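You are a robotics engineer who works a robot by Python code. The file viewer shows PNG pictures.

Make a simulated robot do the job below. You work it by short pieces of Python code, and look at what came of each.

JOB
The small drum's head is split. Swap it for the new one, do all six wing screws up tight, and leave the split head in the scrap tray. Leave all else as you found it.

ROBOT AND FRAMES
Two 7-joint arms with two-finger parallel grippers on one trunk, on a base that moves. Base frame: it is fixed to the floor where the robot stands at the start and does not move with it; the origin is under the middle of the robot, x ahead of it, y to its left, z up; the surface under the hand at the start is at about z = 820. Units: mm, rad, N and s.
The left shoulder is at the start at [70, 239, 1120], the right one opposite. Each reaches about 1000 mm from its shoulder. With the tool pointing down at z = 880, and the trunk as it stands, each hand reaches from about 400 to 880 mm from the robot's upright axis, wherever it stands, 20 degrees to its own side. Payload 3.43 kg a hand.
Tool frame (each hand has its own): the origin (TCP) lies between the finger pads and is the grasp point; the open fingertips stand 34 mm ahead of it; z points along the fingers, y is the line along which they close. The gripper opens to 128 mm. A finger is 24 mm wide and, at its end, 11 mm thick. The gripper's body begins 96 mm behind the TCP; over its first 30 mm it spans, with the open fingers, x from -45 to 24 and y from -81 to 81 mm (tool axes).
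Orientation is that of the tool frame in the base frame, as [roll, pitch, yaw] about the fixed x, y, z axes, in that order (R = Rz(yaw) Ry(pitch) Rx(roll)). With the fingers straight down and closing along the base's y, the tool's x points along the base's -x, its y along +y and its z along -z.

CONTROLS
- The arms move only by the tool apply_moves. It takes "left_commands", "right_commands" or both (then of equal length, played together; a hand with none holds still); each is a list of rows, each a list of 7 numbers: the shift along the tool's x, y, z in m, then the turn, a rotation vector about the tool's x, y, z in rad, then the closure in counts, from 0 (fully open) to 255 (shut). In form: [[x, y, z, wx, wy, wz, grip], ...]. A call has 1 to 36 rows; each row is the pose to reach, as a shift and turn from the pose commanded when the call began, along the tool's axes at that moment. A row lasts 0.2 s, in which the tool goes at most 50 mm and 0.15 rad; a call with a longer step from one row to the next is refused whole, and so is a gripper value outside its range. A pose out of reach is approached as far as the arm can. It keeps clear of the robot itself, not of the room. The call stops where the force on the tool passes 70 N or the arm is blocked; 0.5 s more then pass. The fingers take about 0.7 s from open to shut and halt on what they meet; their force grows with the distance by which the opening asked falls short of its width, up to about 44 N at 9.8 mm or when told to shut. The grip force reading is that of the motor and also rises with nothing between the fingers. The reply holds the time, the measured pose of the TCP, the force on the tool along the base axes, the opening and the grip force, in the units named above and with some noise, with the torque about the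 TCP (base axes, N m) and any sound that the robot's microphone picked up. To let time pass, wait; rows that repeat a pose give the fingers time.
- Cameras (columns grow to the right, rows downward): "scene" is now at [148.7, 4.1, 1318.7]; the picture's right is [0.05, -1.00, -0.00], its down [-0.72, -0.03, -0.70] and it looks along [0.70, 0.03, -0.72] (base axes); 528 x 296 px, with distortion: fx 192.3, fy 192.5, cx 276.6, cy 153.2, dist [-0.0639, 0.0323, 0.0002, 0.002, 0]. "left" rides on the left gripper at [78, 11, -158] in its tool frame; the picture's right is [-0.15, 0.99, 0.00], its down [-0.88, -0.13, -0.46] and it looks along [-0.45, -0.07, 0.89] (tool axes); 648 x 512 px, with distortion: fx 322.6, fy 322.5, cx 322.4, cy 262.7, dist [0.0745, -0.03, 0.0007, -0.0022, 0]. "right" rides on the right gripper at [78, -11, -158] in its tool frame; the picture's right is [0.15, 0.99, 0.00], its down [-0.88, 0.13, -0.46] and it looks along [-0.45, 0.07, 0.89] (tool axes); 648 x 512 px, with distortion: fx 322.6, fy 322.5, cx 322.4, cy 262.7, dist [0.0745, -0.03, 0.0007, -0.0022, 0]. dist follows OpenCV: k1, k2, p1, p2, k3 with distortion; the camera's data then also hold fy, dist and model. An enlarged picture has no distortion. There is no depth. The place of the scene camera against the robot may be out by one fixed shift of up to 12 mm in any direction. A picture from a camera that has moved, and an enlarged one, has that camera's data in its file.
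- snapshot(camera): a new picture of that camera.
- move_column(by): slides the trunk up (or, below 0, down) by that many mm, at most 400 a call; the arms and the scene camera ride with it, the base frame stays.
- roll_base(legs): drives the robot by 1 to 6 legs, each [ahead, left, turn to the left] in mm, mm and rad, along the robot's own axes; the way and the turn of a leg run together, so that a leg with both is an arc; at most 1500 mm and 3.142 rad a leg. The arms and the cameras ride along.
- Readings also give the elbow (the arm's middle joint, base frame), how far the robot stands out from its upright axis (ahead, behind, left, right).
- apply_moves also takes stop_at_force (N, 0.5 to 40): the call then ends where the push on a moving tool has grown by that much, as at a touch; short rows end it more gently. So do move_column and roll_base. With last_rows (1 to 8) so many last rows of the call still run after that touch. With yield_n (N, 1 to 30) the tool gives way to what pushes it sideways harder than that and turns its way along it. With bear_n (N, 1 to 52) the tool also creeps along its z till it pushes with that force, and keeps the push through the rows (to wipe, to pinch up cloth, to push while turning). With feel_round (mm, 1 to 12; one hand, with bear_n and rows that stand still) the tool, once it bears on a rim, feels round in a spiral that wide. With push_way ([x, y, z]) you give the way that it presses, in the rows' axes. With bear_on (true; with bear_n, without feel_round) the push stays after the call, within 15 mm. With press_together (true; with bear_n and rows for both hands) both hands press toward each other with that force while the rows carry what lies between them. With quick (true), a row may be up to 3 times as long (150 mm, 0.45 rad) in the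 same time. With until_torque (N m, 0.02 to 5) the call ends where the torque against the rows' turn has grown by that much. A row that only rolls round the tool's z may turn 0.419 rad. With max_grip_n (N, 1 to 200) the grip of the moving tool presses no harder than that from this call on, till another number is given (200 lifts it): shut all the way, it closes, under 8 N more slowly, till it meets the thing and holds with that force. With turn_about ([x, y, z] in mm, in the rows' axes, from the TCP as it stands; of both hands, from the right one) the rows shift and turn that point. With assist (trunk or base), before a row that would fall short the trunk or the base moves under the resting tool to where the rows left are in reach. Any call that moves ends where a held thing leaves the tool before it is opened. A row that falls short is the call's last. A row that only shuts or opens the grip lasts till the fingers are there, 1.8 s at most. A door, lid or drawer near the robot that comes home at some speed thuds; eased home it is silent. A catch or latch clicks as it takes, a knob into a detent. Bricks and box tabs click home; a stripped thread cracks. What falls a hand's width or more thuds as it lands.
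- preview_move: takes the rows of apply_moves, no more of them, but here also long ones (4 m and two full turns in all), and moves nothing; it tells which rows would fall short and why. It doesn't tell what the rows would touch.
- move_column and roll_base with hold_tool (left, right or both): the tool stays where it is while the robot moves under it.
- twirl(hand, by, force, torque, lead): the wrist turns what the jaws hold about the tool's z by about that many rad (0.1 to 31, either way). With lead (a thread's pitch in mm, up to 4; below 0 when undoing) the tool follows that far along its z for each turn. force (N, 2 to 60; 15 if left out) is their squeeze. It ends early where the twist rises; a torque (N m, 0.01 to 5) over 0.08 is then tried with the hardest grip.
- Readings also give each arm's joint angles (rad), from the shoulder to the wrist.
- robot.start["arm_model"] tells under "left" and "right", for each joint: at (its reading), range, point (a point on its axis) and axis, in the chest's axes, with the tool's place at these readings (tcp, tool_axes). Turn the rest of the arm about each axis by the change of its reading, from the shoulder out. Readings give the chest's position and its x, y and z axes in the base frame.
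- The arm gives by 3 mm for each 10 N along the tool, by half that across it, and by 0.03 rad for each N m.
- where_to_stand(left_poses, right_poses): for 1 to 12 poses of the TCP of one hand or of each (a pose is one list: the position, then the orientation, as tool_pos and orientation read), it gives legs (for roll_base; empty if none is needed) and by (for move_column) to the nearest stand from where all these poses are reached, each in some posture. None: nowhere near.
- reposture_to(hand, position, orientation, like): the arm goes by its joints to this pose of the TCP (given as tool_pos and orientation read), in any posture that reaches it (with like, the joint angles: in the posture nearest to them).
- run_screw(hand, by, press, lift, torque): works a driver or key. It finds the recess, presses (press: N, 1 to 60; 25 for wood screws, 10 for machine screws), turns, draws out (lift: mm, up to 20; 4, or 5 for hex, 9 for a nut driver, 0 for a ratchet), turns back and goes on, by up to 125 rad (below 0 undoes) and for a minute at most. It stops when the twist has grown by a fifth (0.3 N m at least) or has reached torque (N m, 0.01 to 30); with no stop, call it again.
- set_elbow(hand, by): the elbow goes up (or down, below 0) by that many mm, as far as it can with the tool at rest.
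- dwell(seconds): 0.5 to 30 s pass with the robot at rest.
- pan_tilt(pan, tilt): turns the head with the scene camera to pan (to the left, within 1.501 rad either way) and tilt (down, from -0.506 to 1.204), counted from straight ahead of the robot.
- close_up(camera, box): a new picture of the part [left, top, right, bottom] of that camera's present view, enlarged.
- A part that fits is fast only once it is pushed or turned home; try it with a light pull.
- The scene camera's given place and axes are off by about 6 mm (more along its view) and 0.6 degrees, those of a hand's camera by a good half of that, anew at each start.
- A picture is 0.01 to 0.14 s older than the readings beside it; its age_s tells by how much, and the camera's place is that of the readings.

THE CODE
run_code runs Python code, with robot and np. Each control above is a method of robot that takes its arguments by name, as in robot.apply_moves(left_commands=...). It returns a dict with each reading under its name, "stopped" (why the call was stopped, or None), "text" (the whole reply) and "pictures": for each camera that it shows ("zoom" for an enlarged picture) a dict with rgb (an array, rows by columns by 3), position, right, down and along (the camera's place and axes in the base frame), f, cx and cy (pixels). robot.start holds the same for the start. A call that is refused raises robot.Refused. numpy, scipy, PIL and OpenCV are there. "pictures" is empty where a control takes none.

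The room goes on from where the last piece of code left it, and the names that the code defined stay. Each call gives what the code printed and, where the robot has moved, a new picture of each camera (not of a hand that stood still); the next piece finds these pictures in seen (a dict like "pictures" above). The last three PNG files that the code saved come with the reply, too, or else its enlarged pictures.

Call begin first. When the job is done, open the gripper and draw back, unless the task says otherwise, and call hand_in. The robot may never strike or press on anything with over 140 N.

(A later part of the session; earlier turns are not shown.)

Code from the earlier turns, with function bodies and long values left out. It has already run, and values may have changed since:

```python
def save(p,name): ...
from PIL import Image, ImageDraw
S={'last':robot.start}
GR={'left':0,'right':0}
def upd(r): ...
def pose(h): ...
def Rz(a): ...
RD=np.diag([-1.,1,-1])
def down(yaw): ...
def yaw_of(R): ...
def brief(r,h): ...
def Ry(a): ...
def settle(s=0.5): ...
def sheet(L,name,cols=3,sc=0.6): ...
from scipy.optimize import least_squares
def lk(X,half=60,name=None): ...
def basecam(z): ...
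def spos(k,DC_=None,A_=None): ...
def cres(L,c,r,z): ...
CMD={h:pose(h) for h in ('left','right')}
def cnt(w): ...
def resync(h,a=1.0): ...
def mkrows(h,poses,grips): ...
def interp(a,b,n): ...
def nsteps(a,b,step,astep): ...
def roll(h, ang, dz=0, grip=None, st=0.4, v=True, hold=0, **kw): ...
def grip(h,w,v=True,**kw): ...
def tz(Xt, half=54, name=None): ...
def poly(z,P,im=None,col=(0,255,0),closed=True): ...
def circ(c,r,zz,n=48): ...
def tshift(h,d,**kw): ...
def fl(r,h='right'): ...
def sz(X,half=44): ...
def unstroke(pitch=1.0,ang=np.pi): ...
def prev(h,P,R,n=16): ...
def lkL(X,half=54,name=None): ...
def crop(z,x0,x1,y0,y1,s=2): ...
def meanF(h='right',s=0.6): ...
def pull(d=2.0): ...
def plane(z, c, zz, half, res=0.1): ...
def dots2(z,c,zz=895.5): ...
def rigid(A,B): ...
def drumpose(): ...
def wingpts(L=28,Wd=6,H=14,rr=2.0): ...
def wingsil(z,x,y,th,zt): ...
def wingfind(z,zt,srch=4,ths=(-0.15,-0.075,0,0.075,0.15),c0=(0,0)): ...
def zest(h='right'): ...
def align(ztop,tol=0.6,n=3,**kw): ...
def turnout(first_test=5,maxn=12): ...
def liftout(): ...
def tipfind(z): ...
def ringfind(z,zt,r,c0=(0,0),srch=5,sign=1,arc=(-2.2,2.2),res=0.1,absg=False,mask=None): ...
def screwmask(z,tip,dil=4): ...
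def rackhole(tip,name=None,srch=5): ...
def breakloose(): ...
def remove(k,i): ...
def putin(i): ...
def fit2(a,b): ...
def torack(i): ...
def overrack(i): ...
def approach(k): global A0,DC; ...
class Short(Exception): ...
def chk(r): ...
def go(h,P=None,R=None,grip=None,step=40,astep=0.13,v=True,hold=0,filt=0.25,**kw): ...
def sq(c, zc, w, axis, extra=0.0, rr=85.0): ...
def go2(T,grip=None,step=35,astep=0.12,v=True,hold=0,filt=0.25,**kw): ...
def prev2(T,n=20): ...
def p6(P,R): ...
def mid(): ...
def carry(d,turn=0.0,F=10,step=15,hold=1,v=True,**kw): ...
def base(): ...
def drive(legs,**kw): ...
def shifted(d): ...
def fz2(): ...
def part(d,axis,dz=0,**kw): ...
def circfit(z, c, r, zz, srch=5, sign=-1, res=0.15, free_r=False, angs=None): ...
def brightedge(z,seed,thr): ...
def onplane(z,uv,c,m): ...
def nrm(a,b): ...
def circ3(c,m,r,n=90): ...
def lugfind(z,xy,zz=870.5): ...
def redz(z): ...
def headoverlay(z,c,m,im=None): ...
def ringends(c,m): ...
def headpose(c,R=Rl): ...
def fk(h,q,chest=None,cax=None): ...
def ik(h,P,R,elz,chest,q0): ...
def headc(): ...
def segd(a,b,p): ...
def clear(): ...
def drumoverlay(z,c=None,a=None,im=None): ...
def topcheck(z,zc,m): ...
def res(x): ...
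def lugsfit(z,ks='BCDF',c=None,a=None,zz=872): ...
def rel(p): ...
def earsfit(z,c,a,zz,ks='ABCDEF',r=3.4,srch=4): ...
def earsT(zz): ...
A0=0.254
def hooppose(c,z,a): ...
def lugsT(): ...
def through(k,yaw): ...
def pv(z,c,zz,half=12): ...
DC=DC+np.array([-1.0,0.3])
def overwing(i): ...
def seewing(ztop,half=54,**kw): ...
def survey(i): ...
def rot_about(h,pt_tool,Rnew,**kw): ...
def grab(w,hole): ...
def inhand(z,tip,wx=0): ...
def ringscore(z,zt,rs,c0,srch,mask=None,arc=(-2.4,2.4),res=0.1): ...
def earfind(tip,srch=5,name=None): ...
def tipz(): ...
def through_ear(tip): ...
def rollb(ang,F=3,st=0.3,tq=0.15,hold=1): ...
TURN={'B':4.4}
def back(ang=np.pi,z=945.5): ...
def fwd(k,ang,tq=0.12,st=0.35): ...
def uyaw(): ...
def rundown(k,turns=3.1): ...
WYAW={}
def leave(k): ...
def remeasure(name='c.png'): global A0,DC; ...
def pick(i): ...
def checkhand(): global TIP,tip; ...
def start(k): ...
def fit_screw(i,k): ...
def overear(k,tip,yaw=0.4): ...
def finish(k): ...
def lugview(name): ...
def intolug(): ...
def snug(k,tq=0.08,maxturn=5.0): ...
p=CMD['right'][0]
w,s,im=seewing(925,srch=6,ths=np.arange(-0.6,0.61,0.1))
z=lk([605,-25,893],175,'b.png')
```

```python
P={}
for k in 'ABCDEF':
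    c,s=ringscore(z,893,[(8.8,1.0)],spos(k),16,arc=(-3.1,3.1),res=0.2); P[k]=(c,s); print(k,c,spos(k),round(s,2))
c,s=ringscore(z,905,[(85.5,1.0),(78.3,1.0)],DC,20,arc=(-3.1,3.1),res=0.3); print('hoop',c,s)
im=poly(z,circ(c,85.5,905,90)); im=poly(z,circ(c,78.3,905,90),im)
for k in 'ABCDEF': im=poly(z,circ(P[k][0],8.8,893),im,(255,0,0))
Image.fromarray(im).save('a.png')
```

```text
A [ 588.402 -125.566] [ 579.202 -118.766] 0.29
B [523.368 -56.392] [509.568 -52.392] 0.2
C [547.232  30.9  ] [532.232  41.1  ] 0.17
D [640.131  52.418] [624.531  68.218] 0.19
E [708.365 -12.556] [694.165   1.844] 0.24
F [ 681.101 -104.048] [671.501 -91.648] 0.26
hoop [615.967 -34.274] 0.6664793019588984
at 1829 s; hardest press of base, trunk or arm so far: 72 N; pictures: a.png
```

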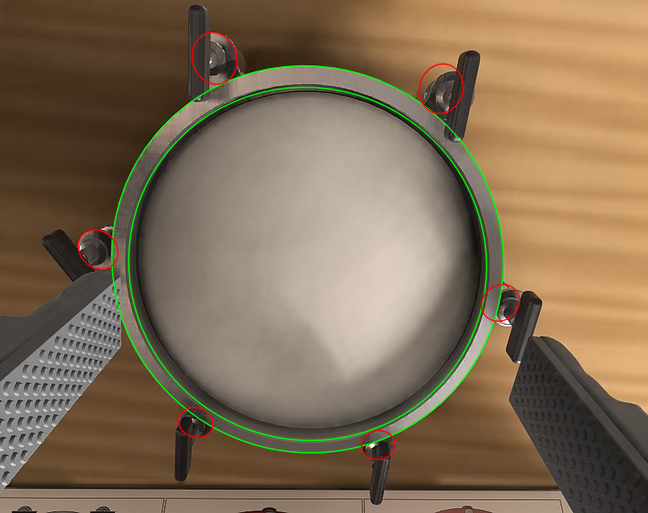

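```python
DC=np.array([616.0,-34.3]); A0=np.radians(13.5)
for it in range(2):
    P={}
    for k in 'ABCDEF':
        c,s=ringscore(z,893,[(8.8,1.0)],spos(k),4,arc=(-3.1,3.1),res=0.15); P[k]=(c,s)
    def res(x): return np.concatenate([(spos(k,x[:2],x[2])-v[0])*0.5 for k,v in P.items()]+[(x[:2]-[616,-34.3])*2])
    s=least_squares(res,[*DC,A0],loss='cauchy',f_scale=0.4); DC=s.x[:2];A0=s.x[2]
    print(DC,np.degrees(A0),np.round(s.fun,1))
L=[lkL([*spos(k),895],45) for k in 'CDEB']
sheet(L,'a.png',cols=2,sc=1)
save(sz([800,-70,950],60),'b.png')
```

```text
[615.99  -34.277] 13.325347666551405 [-0.1 -0.4 -0.5 -0.1 -0.3  0.3  0.2 -0.7  0.6  0.2  0.4 -0.1 -0.   0. ]
[615.994 -34.281] 13.30009985521859 [-0.1 -0.4 -0.5 -0.1 -0.4  0.4  0.2 -0.7  0.6  0.2  0.4 -0.1 -0.   0. ]
at 1829 s; hardest press of base, trunk or arm so far: 72 N; pictures: a.png, b.png
```

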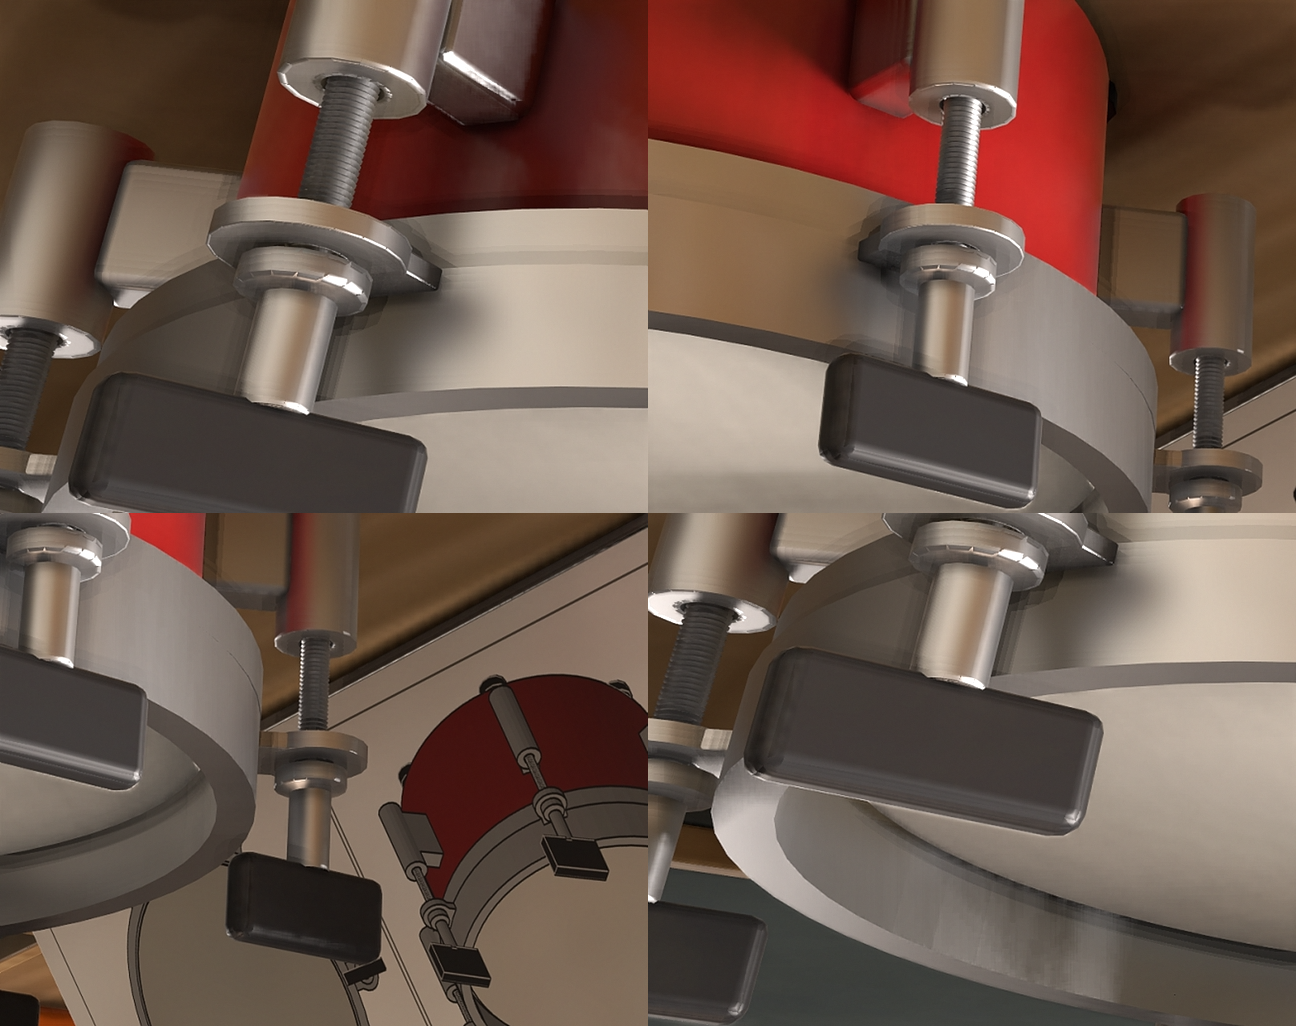

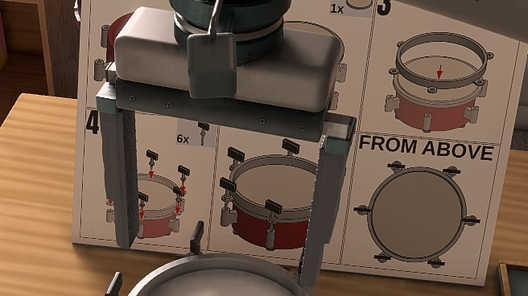

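```python
print([ (j['range']) for j in robot.start['arm_model']['left']['joints']] if 'joints' in robot.start['arm_model']['left'] else robot.start['arm_model']['left'])
def lugpose(k,phi,back=0,zt=853,inn=7,up=True):
    a=A0+np.radians(60)*'EDCBAF'.index(k); psi=a+np.pi
    R=Rz(psi+np.pi)@Ry(np.pi/2-phi)@RD if up else Rz(psi)@Ry(-(np.pi/2-phi))@RD
    tip=np.r_[spos(k)+inn*np.array([np.cos(psi),np.sin(psi)]),zt]
    return tip-R[:,2]*(34+back),R
for phi in (0.35,0.5):
    P_,R_=lugpose('C',phi); print(P_,R_)
    print(prev('left',P_,R_))
```

```text
{'at': [1.63415, 0.59254, -1.08786, 2.01219, -1.28421, 2.00957, -1.64497], 'range': [[-1.15192, 2.96706], [-0.40143, 2.56563], [-2.56563, 2.56563], [0.03491, 2.51327], [-2.86234, 2.86234], [-2.00713, 2.00713], [-3.00197, 3.00197]], 'point': [[65.4, 163.5, 0.6], [65.4, 239.7, 0.6], [171.7, 311.4, 7.8], [435.0, 454.9, 40.7], [472.8, 363.9, 95.1], [487.5, 157.3, 192.5], [487.9, 157.3, 137.5]], 'axis': [[0.0, -1.0, 0.0002], [-0.0675, 0.0002, 0.9977], [-0.8277, -0.5584, -0.0559], [0.3185, -0.3854, -0.8661], [-0.0642, 0.9028, -0.4253], [0.9972, 0.0743, 0.0072], [-0.0072, 0.0001, 1.0]], 'slides': [False, False, False, False, False, False, False], 'tcp': [489.2, 157.3, -43.5], 'tool_axes': [[-1.0, -0.0002, -0.0072], [-0.0002, 1.0, -0.0001], [0.0072, -0.0001, -1.0]]}
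[532.915  53.881 864.659] [[ 0.235 -0.728  0.644]
 [-0.25  -0.686 -0.684]
 [ 0.939  0.    -0.343]]
every row is in reach
[534.355  52.352 869.3  ] [[ 0.329 -0.728  0.602]
 [-0.349 -0.686 -0.639]
 [ 0.878  0.    -0.479]]
every row is in reach
at 1829 s; hardest press of base, trunk or arm so far: 72 N; pictures: scene
```

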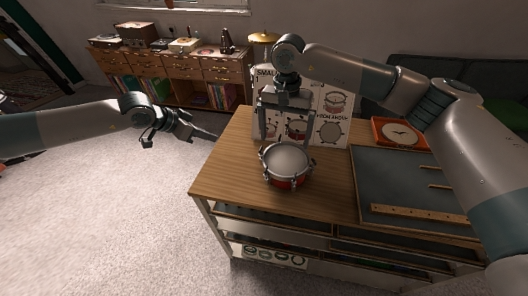

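```python
go('left',[560,240,1000],down(-0.3))
go('left',[500,200,1010],down(1.1))
go('left',[480,150,1000],down(2.0)@Ry(0.6))
P_,R_=lugpose('C',0.42,back=70)
go('left',P_+[0,0,40],R_,grip=cnt(44))
go('left',P_,R_,step=15); settle()
print(S['last']['left_joint angles'],S['last']['left_elbow'])
zl=lkL([*spos('C'),860],80)
im=zl['rgb'].copy()
for zz in (841,872): im=poly(zl,circ(spos('C'),7,zz),im)
Image.fromarray(im).save('a.png')
```

```text
left stop: None t 1831.3 pos [559.7, 240.0, 1005.0] ori [3.14, 0.003, 2.839] F [-0.6, 1.0, -0.2] T [0.01, 0.0, 0.02] w 0.1 gf 32.7
left stop: None t 1834.1 pos [499.4, 200.4, 1012.3] ori [3.139, 0.003, -2.04] F [0.5, 0.9, 0.0] T [0.01, -0.01, 0.0] w 0.1 gf 32.0
left stop: None t 1836.3 pos [479.5, 150.7, 1001.8] ori [3.139, -0.606, -1.14] F [0.7, 0.4, -0.4] T [-0.02, 0.01, 0.0] w 0.1 gf 32.4
left stop: None t 1838.4 pos [492.4, 100.4, 938.3] ori [3.141, -1.145, -0.816] F [-0.1, 0.3, -0.4] T [0.01, 0.01, -0.01] w 43.8 gf 0.0
left stop: None t 1839.4 pos [491.0, 99.9, 896.9] ori [-3.14, -1.149, -0.817] F [0.0, 0.7, -0.1] T [-0.03, 0.01, 0.0] w 43.8 gf 0.1
[0.414, 0.887, -0.951, 2.445, -2.862, 0.775, 0.625] [209.5, 562.2, 944.4]
at 1840 s; hardest press of base, trunk or arm so far: 72 N; pictures: scene, left, a.png
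```

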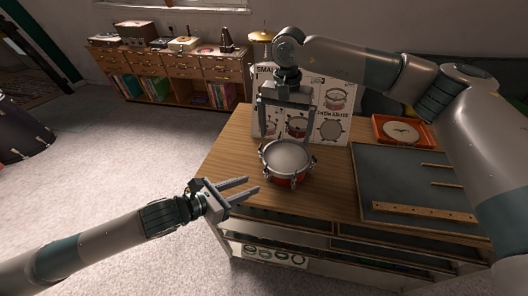

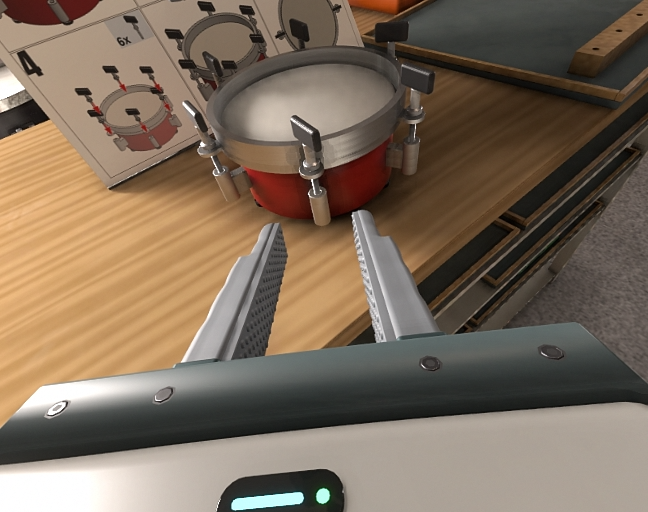

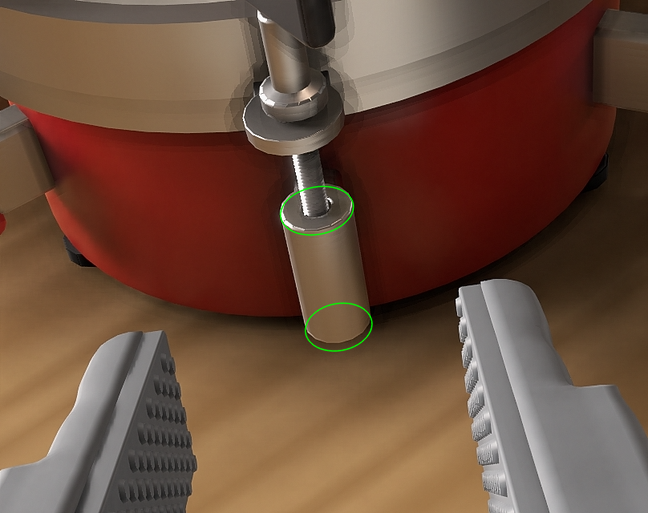

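```python
r=upd(robot.set_elbow(hand='left',by=120)); brief(r,'left'); print(r['left_joint angles'],r['left_elbow'],r['chest position'])
settle()
sheet([lkL([*spos(k),903],40) for k in 'ABCD'],'a.png',cols=2,sc=1)
```

```text
left stop: None t 1840.3 pos [491.0, 99.7, 896.8] ori [3.142, -1.146, -0.815] F [-0.3, -0.1, 0.3] T [0.0, 0.01, -0.02] w 43.8 gf 0.0
[0.414, 0.887, -0.951, 2.445, -2.862, 0.775, 0.625] [209.5, 562.2, 944.4] [9.4, 8.1, 1200.7]
at 1841 s; hardest press of base, trunk or arm so far: 72 N; pictures: scene, a.png
```

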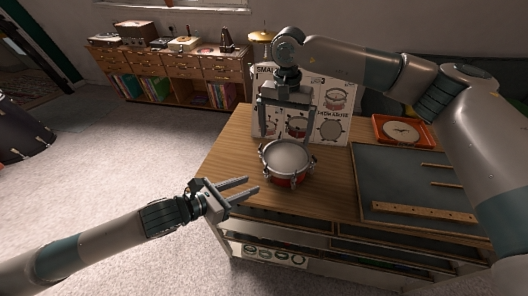

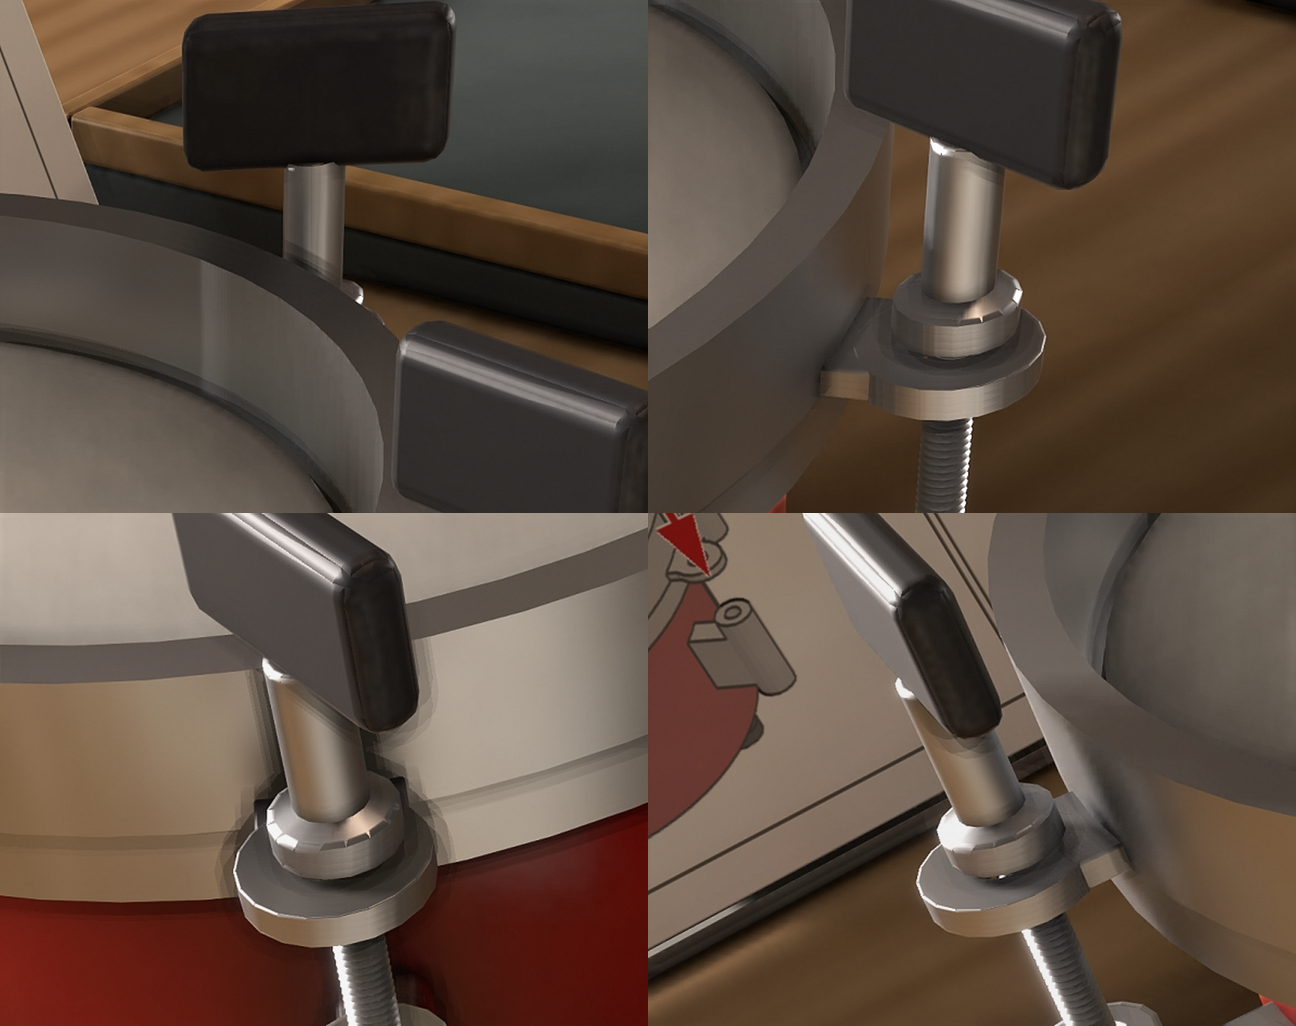

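```python
P_,R_=lugpose('C',0.42,back=22)
go('left',P_,R_,step=12,grip=cnt(34)); settle()
P_,R_=lugpose('C',0.42,back=0,zt=854)
go('left',P_,R_,step=4,stop_at_force=4); settle()
zl=lkL([*spos('C'),860],80)
im=zl['rgb'].copy()
for zz in (841,872): im=poly(zl,circ(spos('C'),7,zz),im)
Image.fromarray(im).save('a.png')
zr=lk([*spos('C'),860],70,'b.png')
p,R=pose('left'); print(R.T@(np.r_[spos('C'),856]-p))
```

```text
left stop: None t 1842.2 pos [519.4, 66.4, 876.3] ori [-3.141, -1.147, -0.811] F [-0.4, 0.4, -0.4] T [-0.01, 0.0, 0.04] w 33.9 gf 0.1
left stop: None t 1844.5 pos [533.5, 52.1, 869.2] ori [-3.141, -1.147, -0.812] F [-0.1, -0.6, 0.1] T [0.0, -0.03, 0.02] w 33.9 gf 0.0
[-2.483 -1.185 26.84 ]
at 1845 s; hardest press of base, trunk or arm so far: 72 N; pictures: scene, left, a.png, b.png
```

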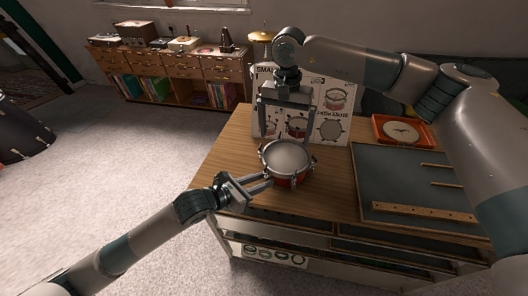

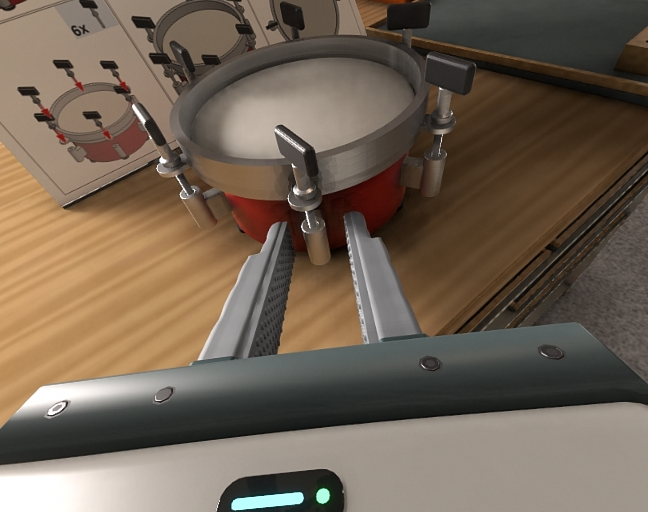

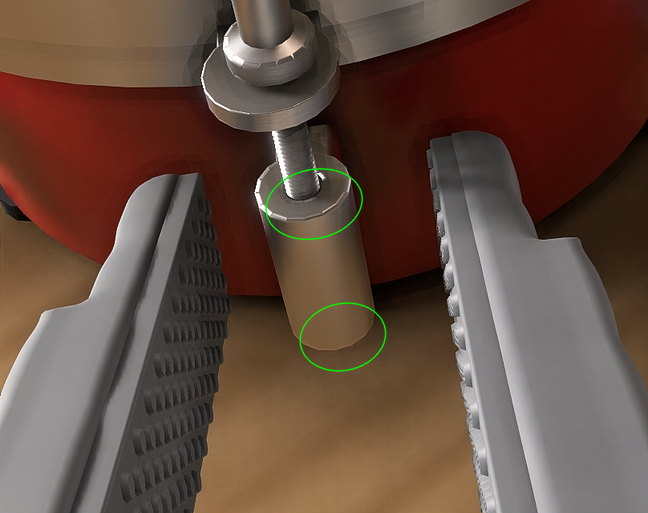

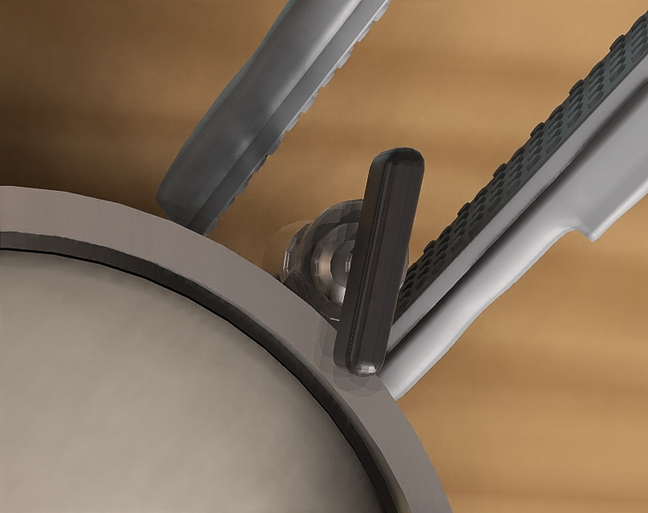

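```python
grip('left',0,max_grip_n=28); print(meanF('left',0.8))
p,R=CMD['left']; d=np.array([597.8,-16.9])-DC; print(d)
go('left',p+[*d,0],step=2.5,filt=0); print(meanF('left',0.8))
DC=DC+d
z=lk([*DC,893],175)
c,s=ringscore(z,905,[(85.5,1.0),(78.3,1.0)],DC,10,arc=(-3.1,3.1),res=0.3); print('hoop',c,s)
im=poly(z,circ(c,85.5,905,90))
for k in 'ABCDEF': im=poly(z,circ(spos(k,c,A0),8.8,893),im,(255,0,0))
Image.fromarray(im).save('a.png')
```

```text
left stop: None t 1846.4 pos [533.2, 52.3, 869.3] ori [-3.136, -1.152, -0.816] F [0.6, 1.1, -0.2] T [-0.04, -0.07, -0.02] w 13.9 gf 27.5
(array([-0.6,  3.5, -0.2]), array([ 0.01, -0.06,  0.09]))
[-18.194  17.381]
left stop: None t 1849.8 pos [516.0, 67.9, 869.2] ori [3.14, -1.155, -0.814] F [5.3, -4.4, 2.2] T [0.03, 0.16, -0.01] w 13.9 gf 27.3
(array([ 5.1, -5.4,  2.1]), array([ 0.  , -0.08, -0.03]))
hoop [601.1 -19.6] 0.7244327276482582
at 1851 s; hardest press of base, trunk or arm so far: 72 N; pictures: scene, left, a.png
```

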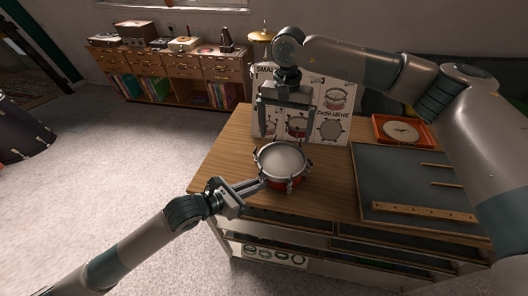

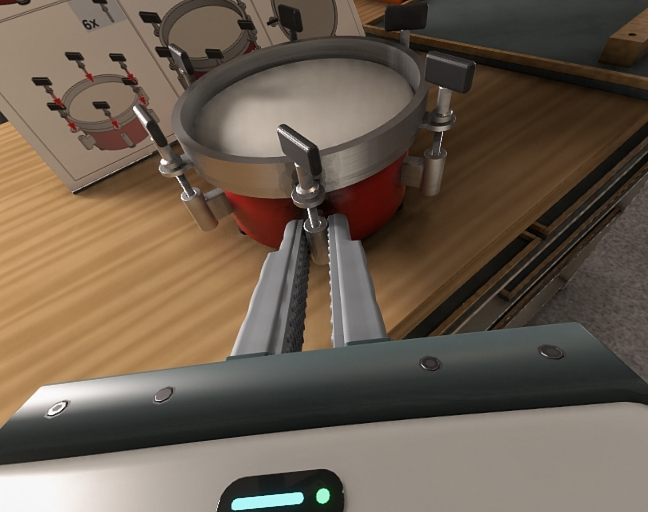

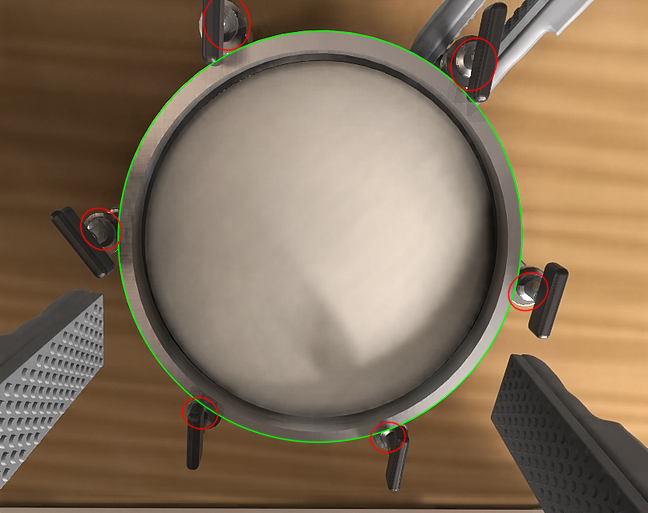

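```python
p,R=CMD['left']
go('left',p+[-2.2,2.0,0],step=1.5,filt=0); print(meanF('left',0.6))
go('left',p+[-0.7,0.5,0],step=1.0,filt=0); print(meanF('left',0.8))
DC=np.array([599.,-17.6])
z=remeasure('a.png')
print(meanF('left',0.8), pose('left')[0])
```

```text
left stop: None t 1851.3 pos [514.7, 68.9, 868.5] ori [3.14, -1.153, -0.814] F [4.7, -5.6, 4.1] T [0.08, 0.08, -0.02] w 13.9 gf 26.8
(array([ 3.6, -3.9,  3.5]), array([0.  , 0.05, 0.  ]))
left stop: None t 1852.6 pos [514.7, 69.0, 868.5] ori [3.14, -1.153, -0.814] F [1.8, -2.9, 3.4] T [0.03, -0.01, -0.11] w 13.9 gf 27.2
(array([ 1.7, -1.3,  2.4]), array([-0.25, -0.19, -0.1 ]))
drum [599.862 -17.28 ] 14.729927767343488 [0.4 0.3 0.1 0.  0.3 0.8]
(array([-1.9, -0.7,  2.4]), array([-0.21, -0.18, -0.08])) [514.7  69.  868.4]
at 1856 s; hardest press of base, trunk or arm so far: 72 N; pictures: scene, right, a.png
```

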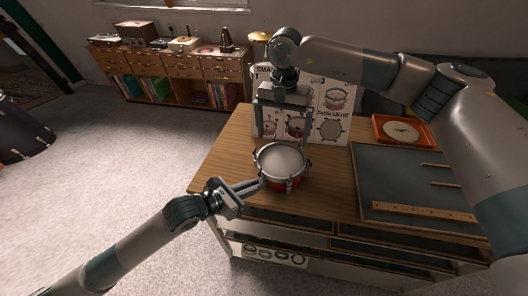

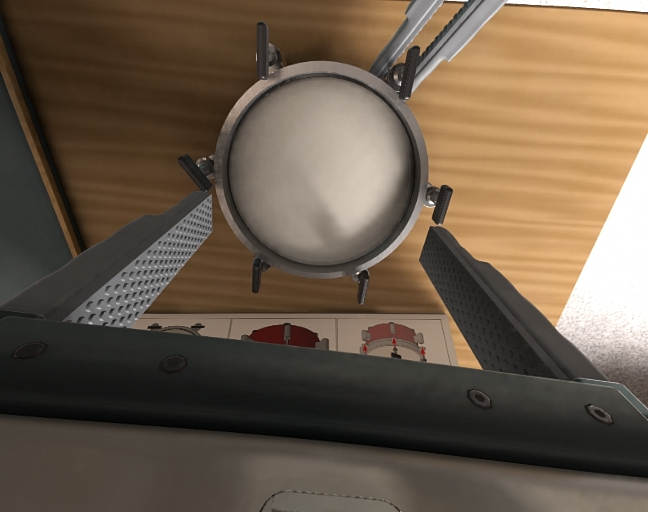

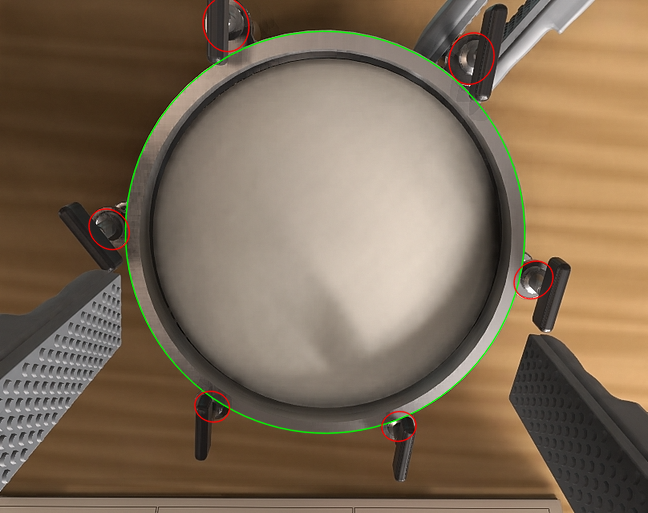

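```python
WYAW['A']=(0.42,None,np.radians(13.3))
def wyaw(k):
    y=WYAW[k][0]+(A0-WYAW[k][2])
    while y>0.5: y-=np.pi
    while y<-2.64: y+=np.pi
    return y
def over(k,ztop=926):
    p=CMD['right'][0]
    if p[2]<995: go('right',[p[0],p[1],1000],step=15,v=False)
    y=wyaw(k); y0=uyaw()
    if abs(y-y0)>1.5: go('right',None,down((y+y0)/2),grip=cnt(40),v=False)
    go('right',[*spos(k),1000],down(y),grip=cnt(40),v=False)
    go('right',[*spos(k),962],down(y),step=10,v=False)
    w,im=align(ztop); return w,im
def take():
    p,R=CMD['right']; r=go('right',[p[0],p[1],945],down(yaw_of(R)),step=4,filt=0,stop_at_force=4,v=False)
    if r['stopped']: raise Short(r['stopped'])
    grip('right',0,v=False); r=settle(0.6); print('take',fl(r),'L',fl(r,'left'))
w,im=over('D'); Image.fromarray(im).save('a.png')
if np.hypot(*w[:2])<1.5: take()
```

```text
wing [ 1.403  0.15  -0.013] 0.27
wing [ 0.307 -0.6    0.018] 0.27
wing [ 0.749 -0.186  0.005] 0.27
take F[1.4, 1.3, -0.4] T[0.03, -0.04, 0.01] z946.1 w5.3 L F[-0.9, -4.4, 3.7] T[0.06, 0.14, -0.13] z868.3 w13.9
at 1864 s; hardest press of base, trunk or arm so far: 72 N; pictures: scene, right, a.png
```

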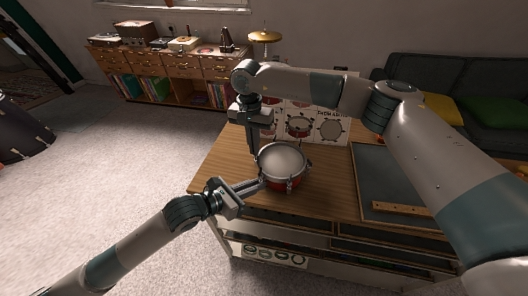

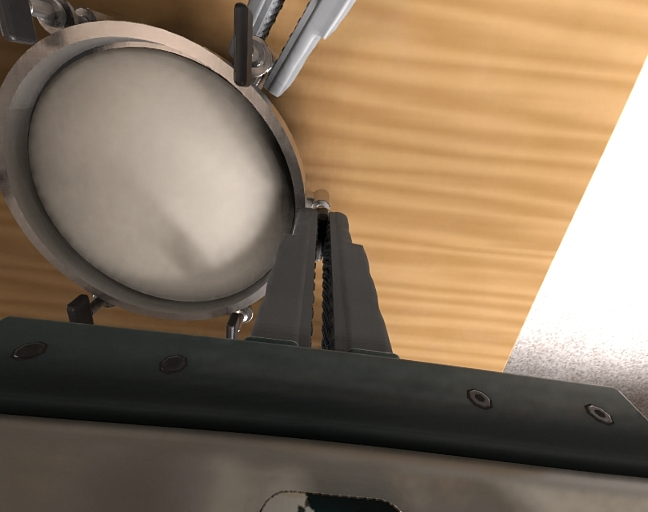

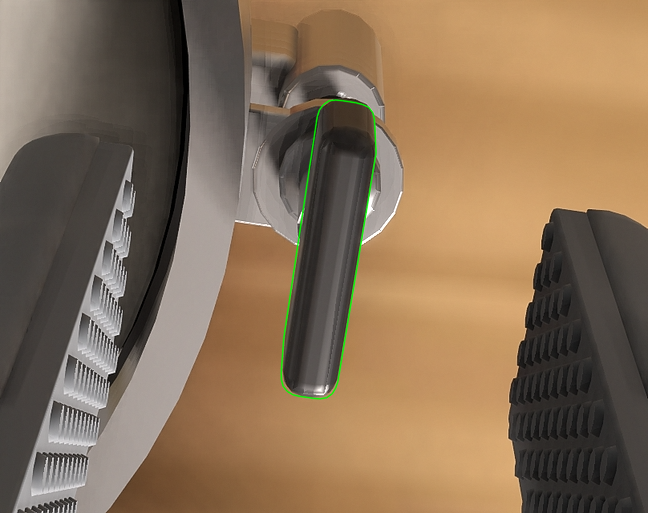

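```python
LOG={k:[] for k in 'ABCDEF'}
def snd(r): return [l for l in r['text'].split('\n') if 'sound' in l.lower() or 'hear' in l.lower() or 'crack' in l.lower()]
def stepT(k,a):
    r=roll('right',a,dz=a/2/np.pi,st=0.15,hold=1,v=False); s1=snd(r)
    if chk(r) or r['stopped']: raise Short(str(chk(r))+str(r['stopped']))
    t1=r['right_torque'][2]; r=settle(0.5); TURN[k]+=a; T=r['right_torque'][2]
    LOG[k].append((TURN[k],T))
    if s1 or snd(r): print('SOUND',s1,snd(r))
    return T,t1,r
def tighten(k,target,nmax=30,big=0.3,K=0.9,verbose=True):
    T=settle(0.5)['right_torque'][2]; out=[]
    for i in range(nmax):
        if abs(T)>=target-0.015 and i>0 and (T>0 or T<-0.4): break
        a=float(np.clip((target-T)/K,0.04,big)) if T>0.07 else big
        if uyaw()-a<-2.75:
            if uyaw()+np.pi<=0.56: back(); T=settle(0.5)['right_torque'][2]; out.append('back(%.2f)'%T); continue
        T,t1,r=stepT(k,a); out.append('%.2f:%.2f/%.2f'%(TURN[k]/2/np.pi,t1,T))
    print(k,' '.join(out)); print('   ',fl(S['last']),'L',fl(S['last'],'left'),'yaw %.2f'%uyaw())
    return T
tighten('D',0.15,nmax=26)
save(lkL([*spos('D'),895],40),'a.png')
```

```text
D 3.15:-0.01/0.00 3.20:0.02/-0.01 3.24:0.04/0.06 3.29:0.04/-0.04 3.34:0.04/0.05 3.39:0.03/0.03 3.43:0.03/0.01 3.48:0.07/0.02 back(0.01) 3.53:0.04/-0.05 3.58:0.08/0.02 3.63:0.07/0.02 3.67:0.04/0.07 3.72:0.00/0.02 3.77:0.06/0.02 3.82:0.08/0.06 3.86:-0.01/0.04 3.91:0.02/0.00 3.96:0.23/0.15
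    F[3.8, 0.6, -1.4] T[-0.01, -0.14, 0.15] z946.3 w4.9 L F[-2.5, -0.9, 3.3] T[-0.05, -0.08, -0.07] z869.0 w13.9 yaw -2.52
at 1894 s; hardest press of base, trunk or arm so far: 72 N; pictures: scene, right, a.png
```

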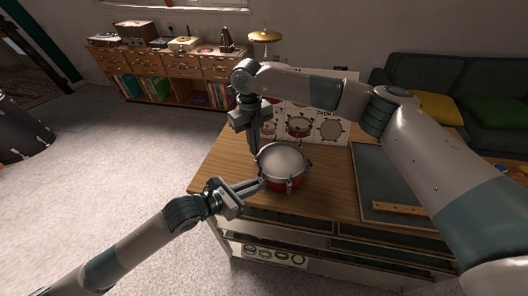

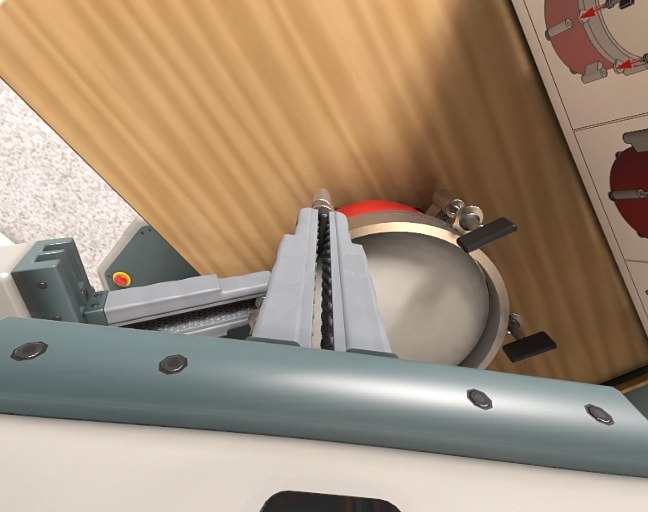

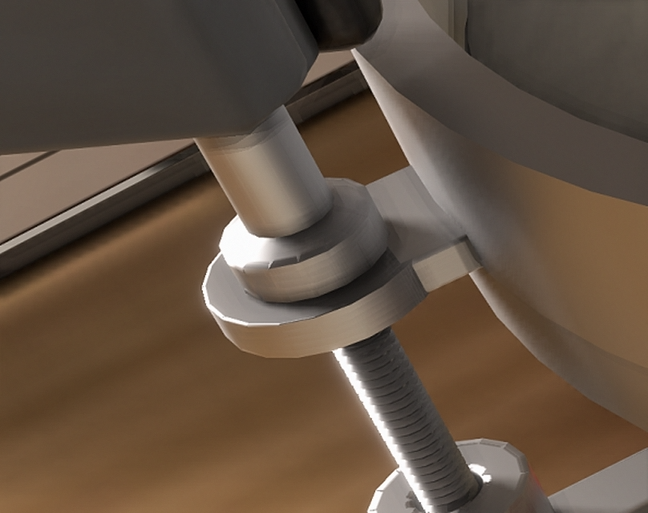

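```python
def Tm(n=4): return float(np.mean([settle(0.5)['right_torque'][2] for i in range(n)]))
print('D T',Tm())
def runto(k,turns):
    for i in range(6):
        rem=turns*2*np.pi-TURN[k]
        if rem<0.05: return
        a=min(rem,uyaw()+2.64)
        if a<0.05: back(); continue
        r=fwd(k,a,tq=0.15,st=0.25)
        if r['stopped']: raise Short('torque')
        if rem-a>0.05: back()
leave('D')
for k in 'BE':
    w,im=over(k); assert np.hypot(*w[:2])<1.6
    take(); runto(k,3.75); tighten(k,0.15,nmax=16,big=0.25); print(k,'T',Tm())
    if k=='B': zb=lkL([*spos('B'),895],40)
    leave(k)
save(zb,'a.png')
```

```text
D T 0.10250000000000001
wing [1.401 1.686 0.003] 0.19
wing [ 1.337  0.629 -0.003] 0.19
wing [-0.489  0.444  0.011] 0.19
take F[0.3, 0.8, -0.5] T[0.06, -0.04, 0.0] z946.1 w5.6 L F[-0.9, -1.8, 2.3] T[-0.18, -0.15, -0.07] z868.9 w13.9
B turns 3.48 None F[0.2, -1.4, -0.6] T[-0.01, -0.03, 0.01] z945.8 w5.6
B turns 3.75 None F[-2.5, 2.0, 2.2] T[-0.03, 0.03, 0.03] z945.5 w4.8
B 3.79:0.02/-0.03 3.83:0.05/0.02 3.87:0.06/0.01 3.91:0.04/0.01 3.95:0.15/0.05 3.99:0.23/0.27
    F[1.2, 2.8, 2.4] T[0.08, -0.02, 0.27] z946.6 w4.8 L F[-0.2, -1.7, 0.0] T[0.1, 0.22, -0.08] z868.9 w13.9 yaw -2.67
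B T 0.235
wing [ 0.883 -0.249  0.038] 0.3
wing [1.141 0.034 0.008] 0.29
wing [-0.242 -0.423 -0.002] 0.3
take F[-0.1, -1.3, -0.1] T[-0.05, 0.04, 0.0] z945.6 w5.1 L F[0.7, -1.1, 0.8] T[-0.25, -0.21, 0.01] z868.9 w13.9
E turns 3.48 None F[-0.8, 0.0, 2.0] T[0.01, -0.03, 0.04] z946.7 w5.1
E turns 3.75 None F[-0.2, 1.8, 2.5] T[0.06, 0.0, 0.03] z947.1 w4.7
E 3.79:0.01/0.01 3.83:0.01/-0.04 3.87:0.04/0.01 3.91:0.01/0.04 3.95:0.14/0.13 3.96:0.16/0.17
    F[1.9, -0.3, 1.6] T[0.01, -0.23, 0.17] z945.9 w4.7 L F[-0.6, 0.5, 0.8] T[0.27, 0.23, 0.0] z868.0 w13.9 yaw -2.50
E T 0.14250000000000002
at 1963 s; hardest press of base, trunk or arm so far: 72 N; pictures: scene, right, a.png
```

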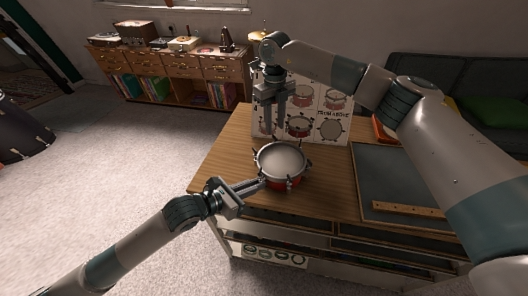

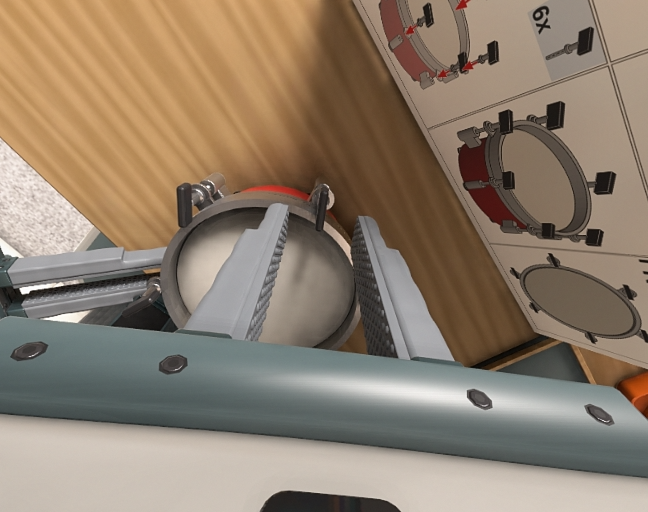

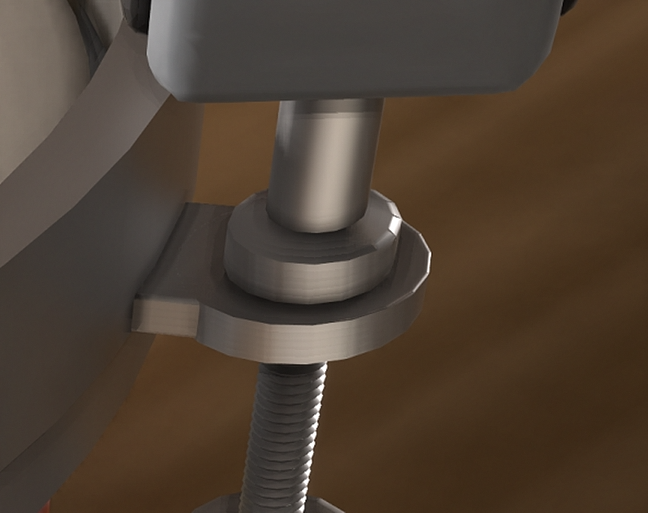

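```python
for k in 'FC':
    w,im=over(k); assert np.hypot(*w[:2])<1.6
    take(); runto(k,3.8); tighten(k,0.15,nmax=14,big=0.2); print(k,'T',Tm())
    if k=='C': zb=lkL([*spos('C'),895],50)
    leave(k)
save(zb,'a.png')
```

```text
wing [ 3.002 -0.967 -0.003] 0.25
wing [ 0.675  0.371 -0.011] 0.25
wing [-0.675  0.092 -0.003] 0.28
take F[0.3, -0.6, -0.2] T[-0.06, 0.01, -0.05] z943.5 w5.2 L F[-1.3, 1.9, -0.6] T[-0.07, -0.12, 0.07] z868.0 w13.9
F turns 3.48 None F[2.1, -1.9, -0.4] T[0.04, -0.14, 0.06] z944.7 w5.2
F turns 3.80 None F[1.1, -4.5, 0.8] T[0.03, -0.02, 0.03] z944.9 w5.3
F 3.83:0.02/0.02 3.86:0.03/0.04 3.90:0.04/0.03 3.93:0.03/0.01 3.96:0.16/0.08 3.97:0.22/0.19
    F[-0.2, -2.4, 0.1] T[0.02, -0.02, 0.19] z945.1 w5.3 L F[-1.7, 1.4, 0.4] T[-0.14, -0.18, 0.04] z868.0 w13.9 yaw -2.58
F T 0.14250000000000002
wing [0.495 0.931 0.007] 0.25
wing [0.678 0.023 0.   ] 0.24
wing [-0.27   0.585 -0.   ] 0.25
take F[0.4, 3.3, 0.1] T[0.13, -0.02, 0.01] z944.5 w5.0 L F[-1.5, -1.8, 0.6] T[0.07, 0.27, -0.04] z868.0 w13.9
C turns 3.48 None F[2.7, 1.4, 0.8] T[0.02, -0.07, 0.0] z944.2 w5.0
C turns 3.80 None F[0.1, 1.4, -0.7] T[0.06, -0.02, 0.07] z945.0 w5.4
C 3.83:0.02/0.02 3.86:0.04/0.04 3.90:0.02/0.03 3.93:0.01/0.03 3.96:0.18/0.14
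    F[1.0, 0.2, 1.1] T[0.02, -0.02, 0.14] z944.9 w5.4 L F[-0.5, -0.7, 0.0] T[-0.25, -0.24, -0.02] z868.0 w13.9 yaw -2.51
C T 0.1
at 2027 s; hardest press of base, trunk or arm so far: 72 N; pictures: scene, right, a.png
```

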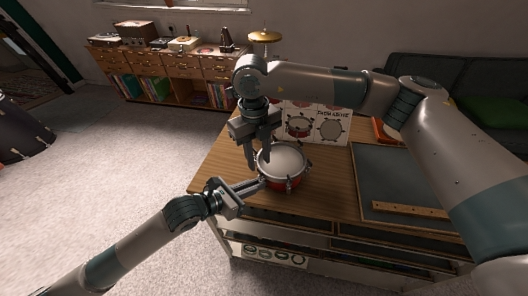

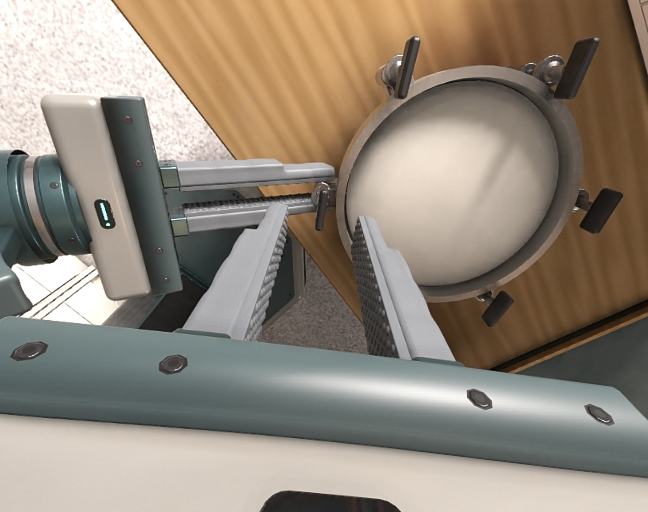

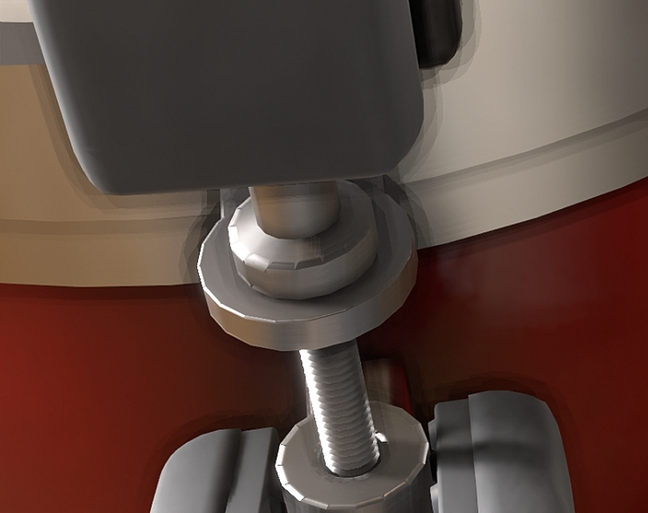

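```python
def wyaw(k):
    y=WYAW[k][0]+(A0-WYAW[k][2])
    while y>-1.2: y-=np.pi
    while y<-1.2-np.pi: y+=np.pi
    return y
def final(k,target=0.42,nmax=12):
    T=Tm(2); out=['start %.2f'%T]; tot=0
    for i in range(nmax):
        a=float(np.clip((target-T)/2.0,0.035,0.12))
        _,t1,r=stepT(k,a); tot+=a; T=Tm(3); out.append('%.2f:%.2f/%.2f'%(tot,t1,T))
        if T>=target-0.01 or T<-0.45: break
    print(k,' '.join(out)); print('   ',fl(S['last']),'L',fl(S['last'],'left'),'yaw %.2f'%uyaw(),'turns %.3f'%(TURN[k]/2/np.pi))
    return T
TURN['A']=4.0*2*np.pi
w,im=over('A',925); Image.fromarray(im).save('a.png'); assert np.hypot(*w[:2])<1.6
take(); final('A')
save(tz([0,0,30],70),'b.png')
```

```text
wing [-1.488 -2.637 -0.002] 0.2
wing [-0.438  0.33   0.001] 0.19
take F[0.1, 0.8, 0.2] T[0.02, 0.0, -0.24] z945.0 w5.3 L F[0.2, -0.5, -1.2] T[0.1, 0.12, -0.12] z868.0 w13.9
A start -0.27 0.12:0.30/0.22 0.22:0.98/0.89
    F[-2.9, 1.9, -0.1] T[0.01, -0.02, 0.85] z943.8 w6.0 L F[3.3, 1.7, -0.3] T[0.16, 0.18, 0.08] z868.5 w13.9 yaw -2.92 turns 4.035
at 2042 s; hardest press of base, trunk or arm so far: 72 N; pictures: scene, right, a.png, b.png
```

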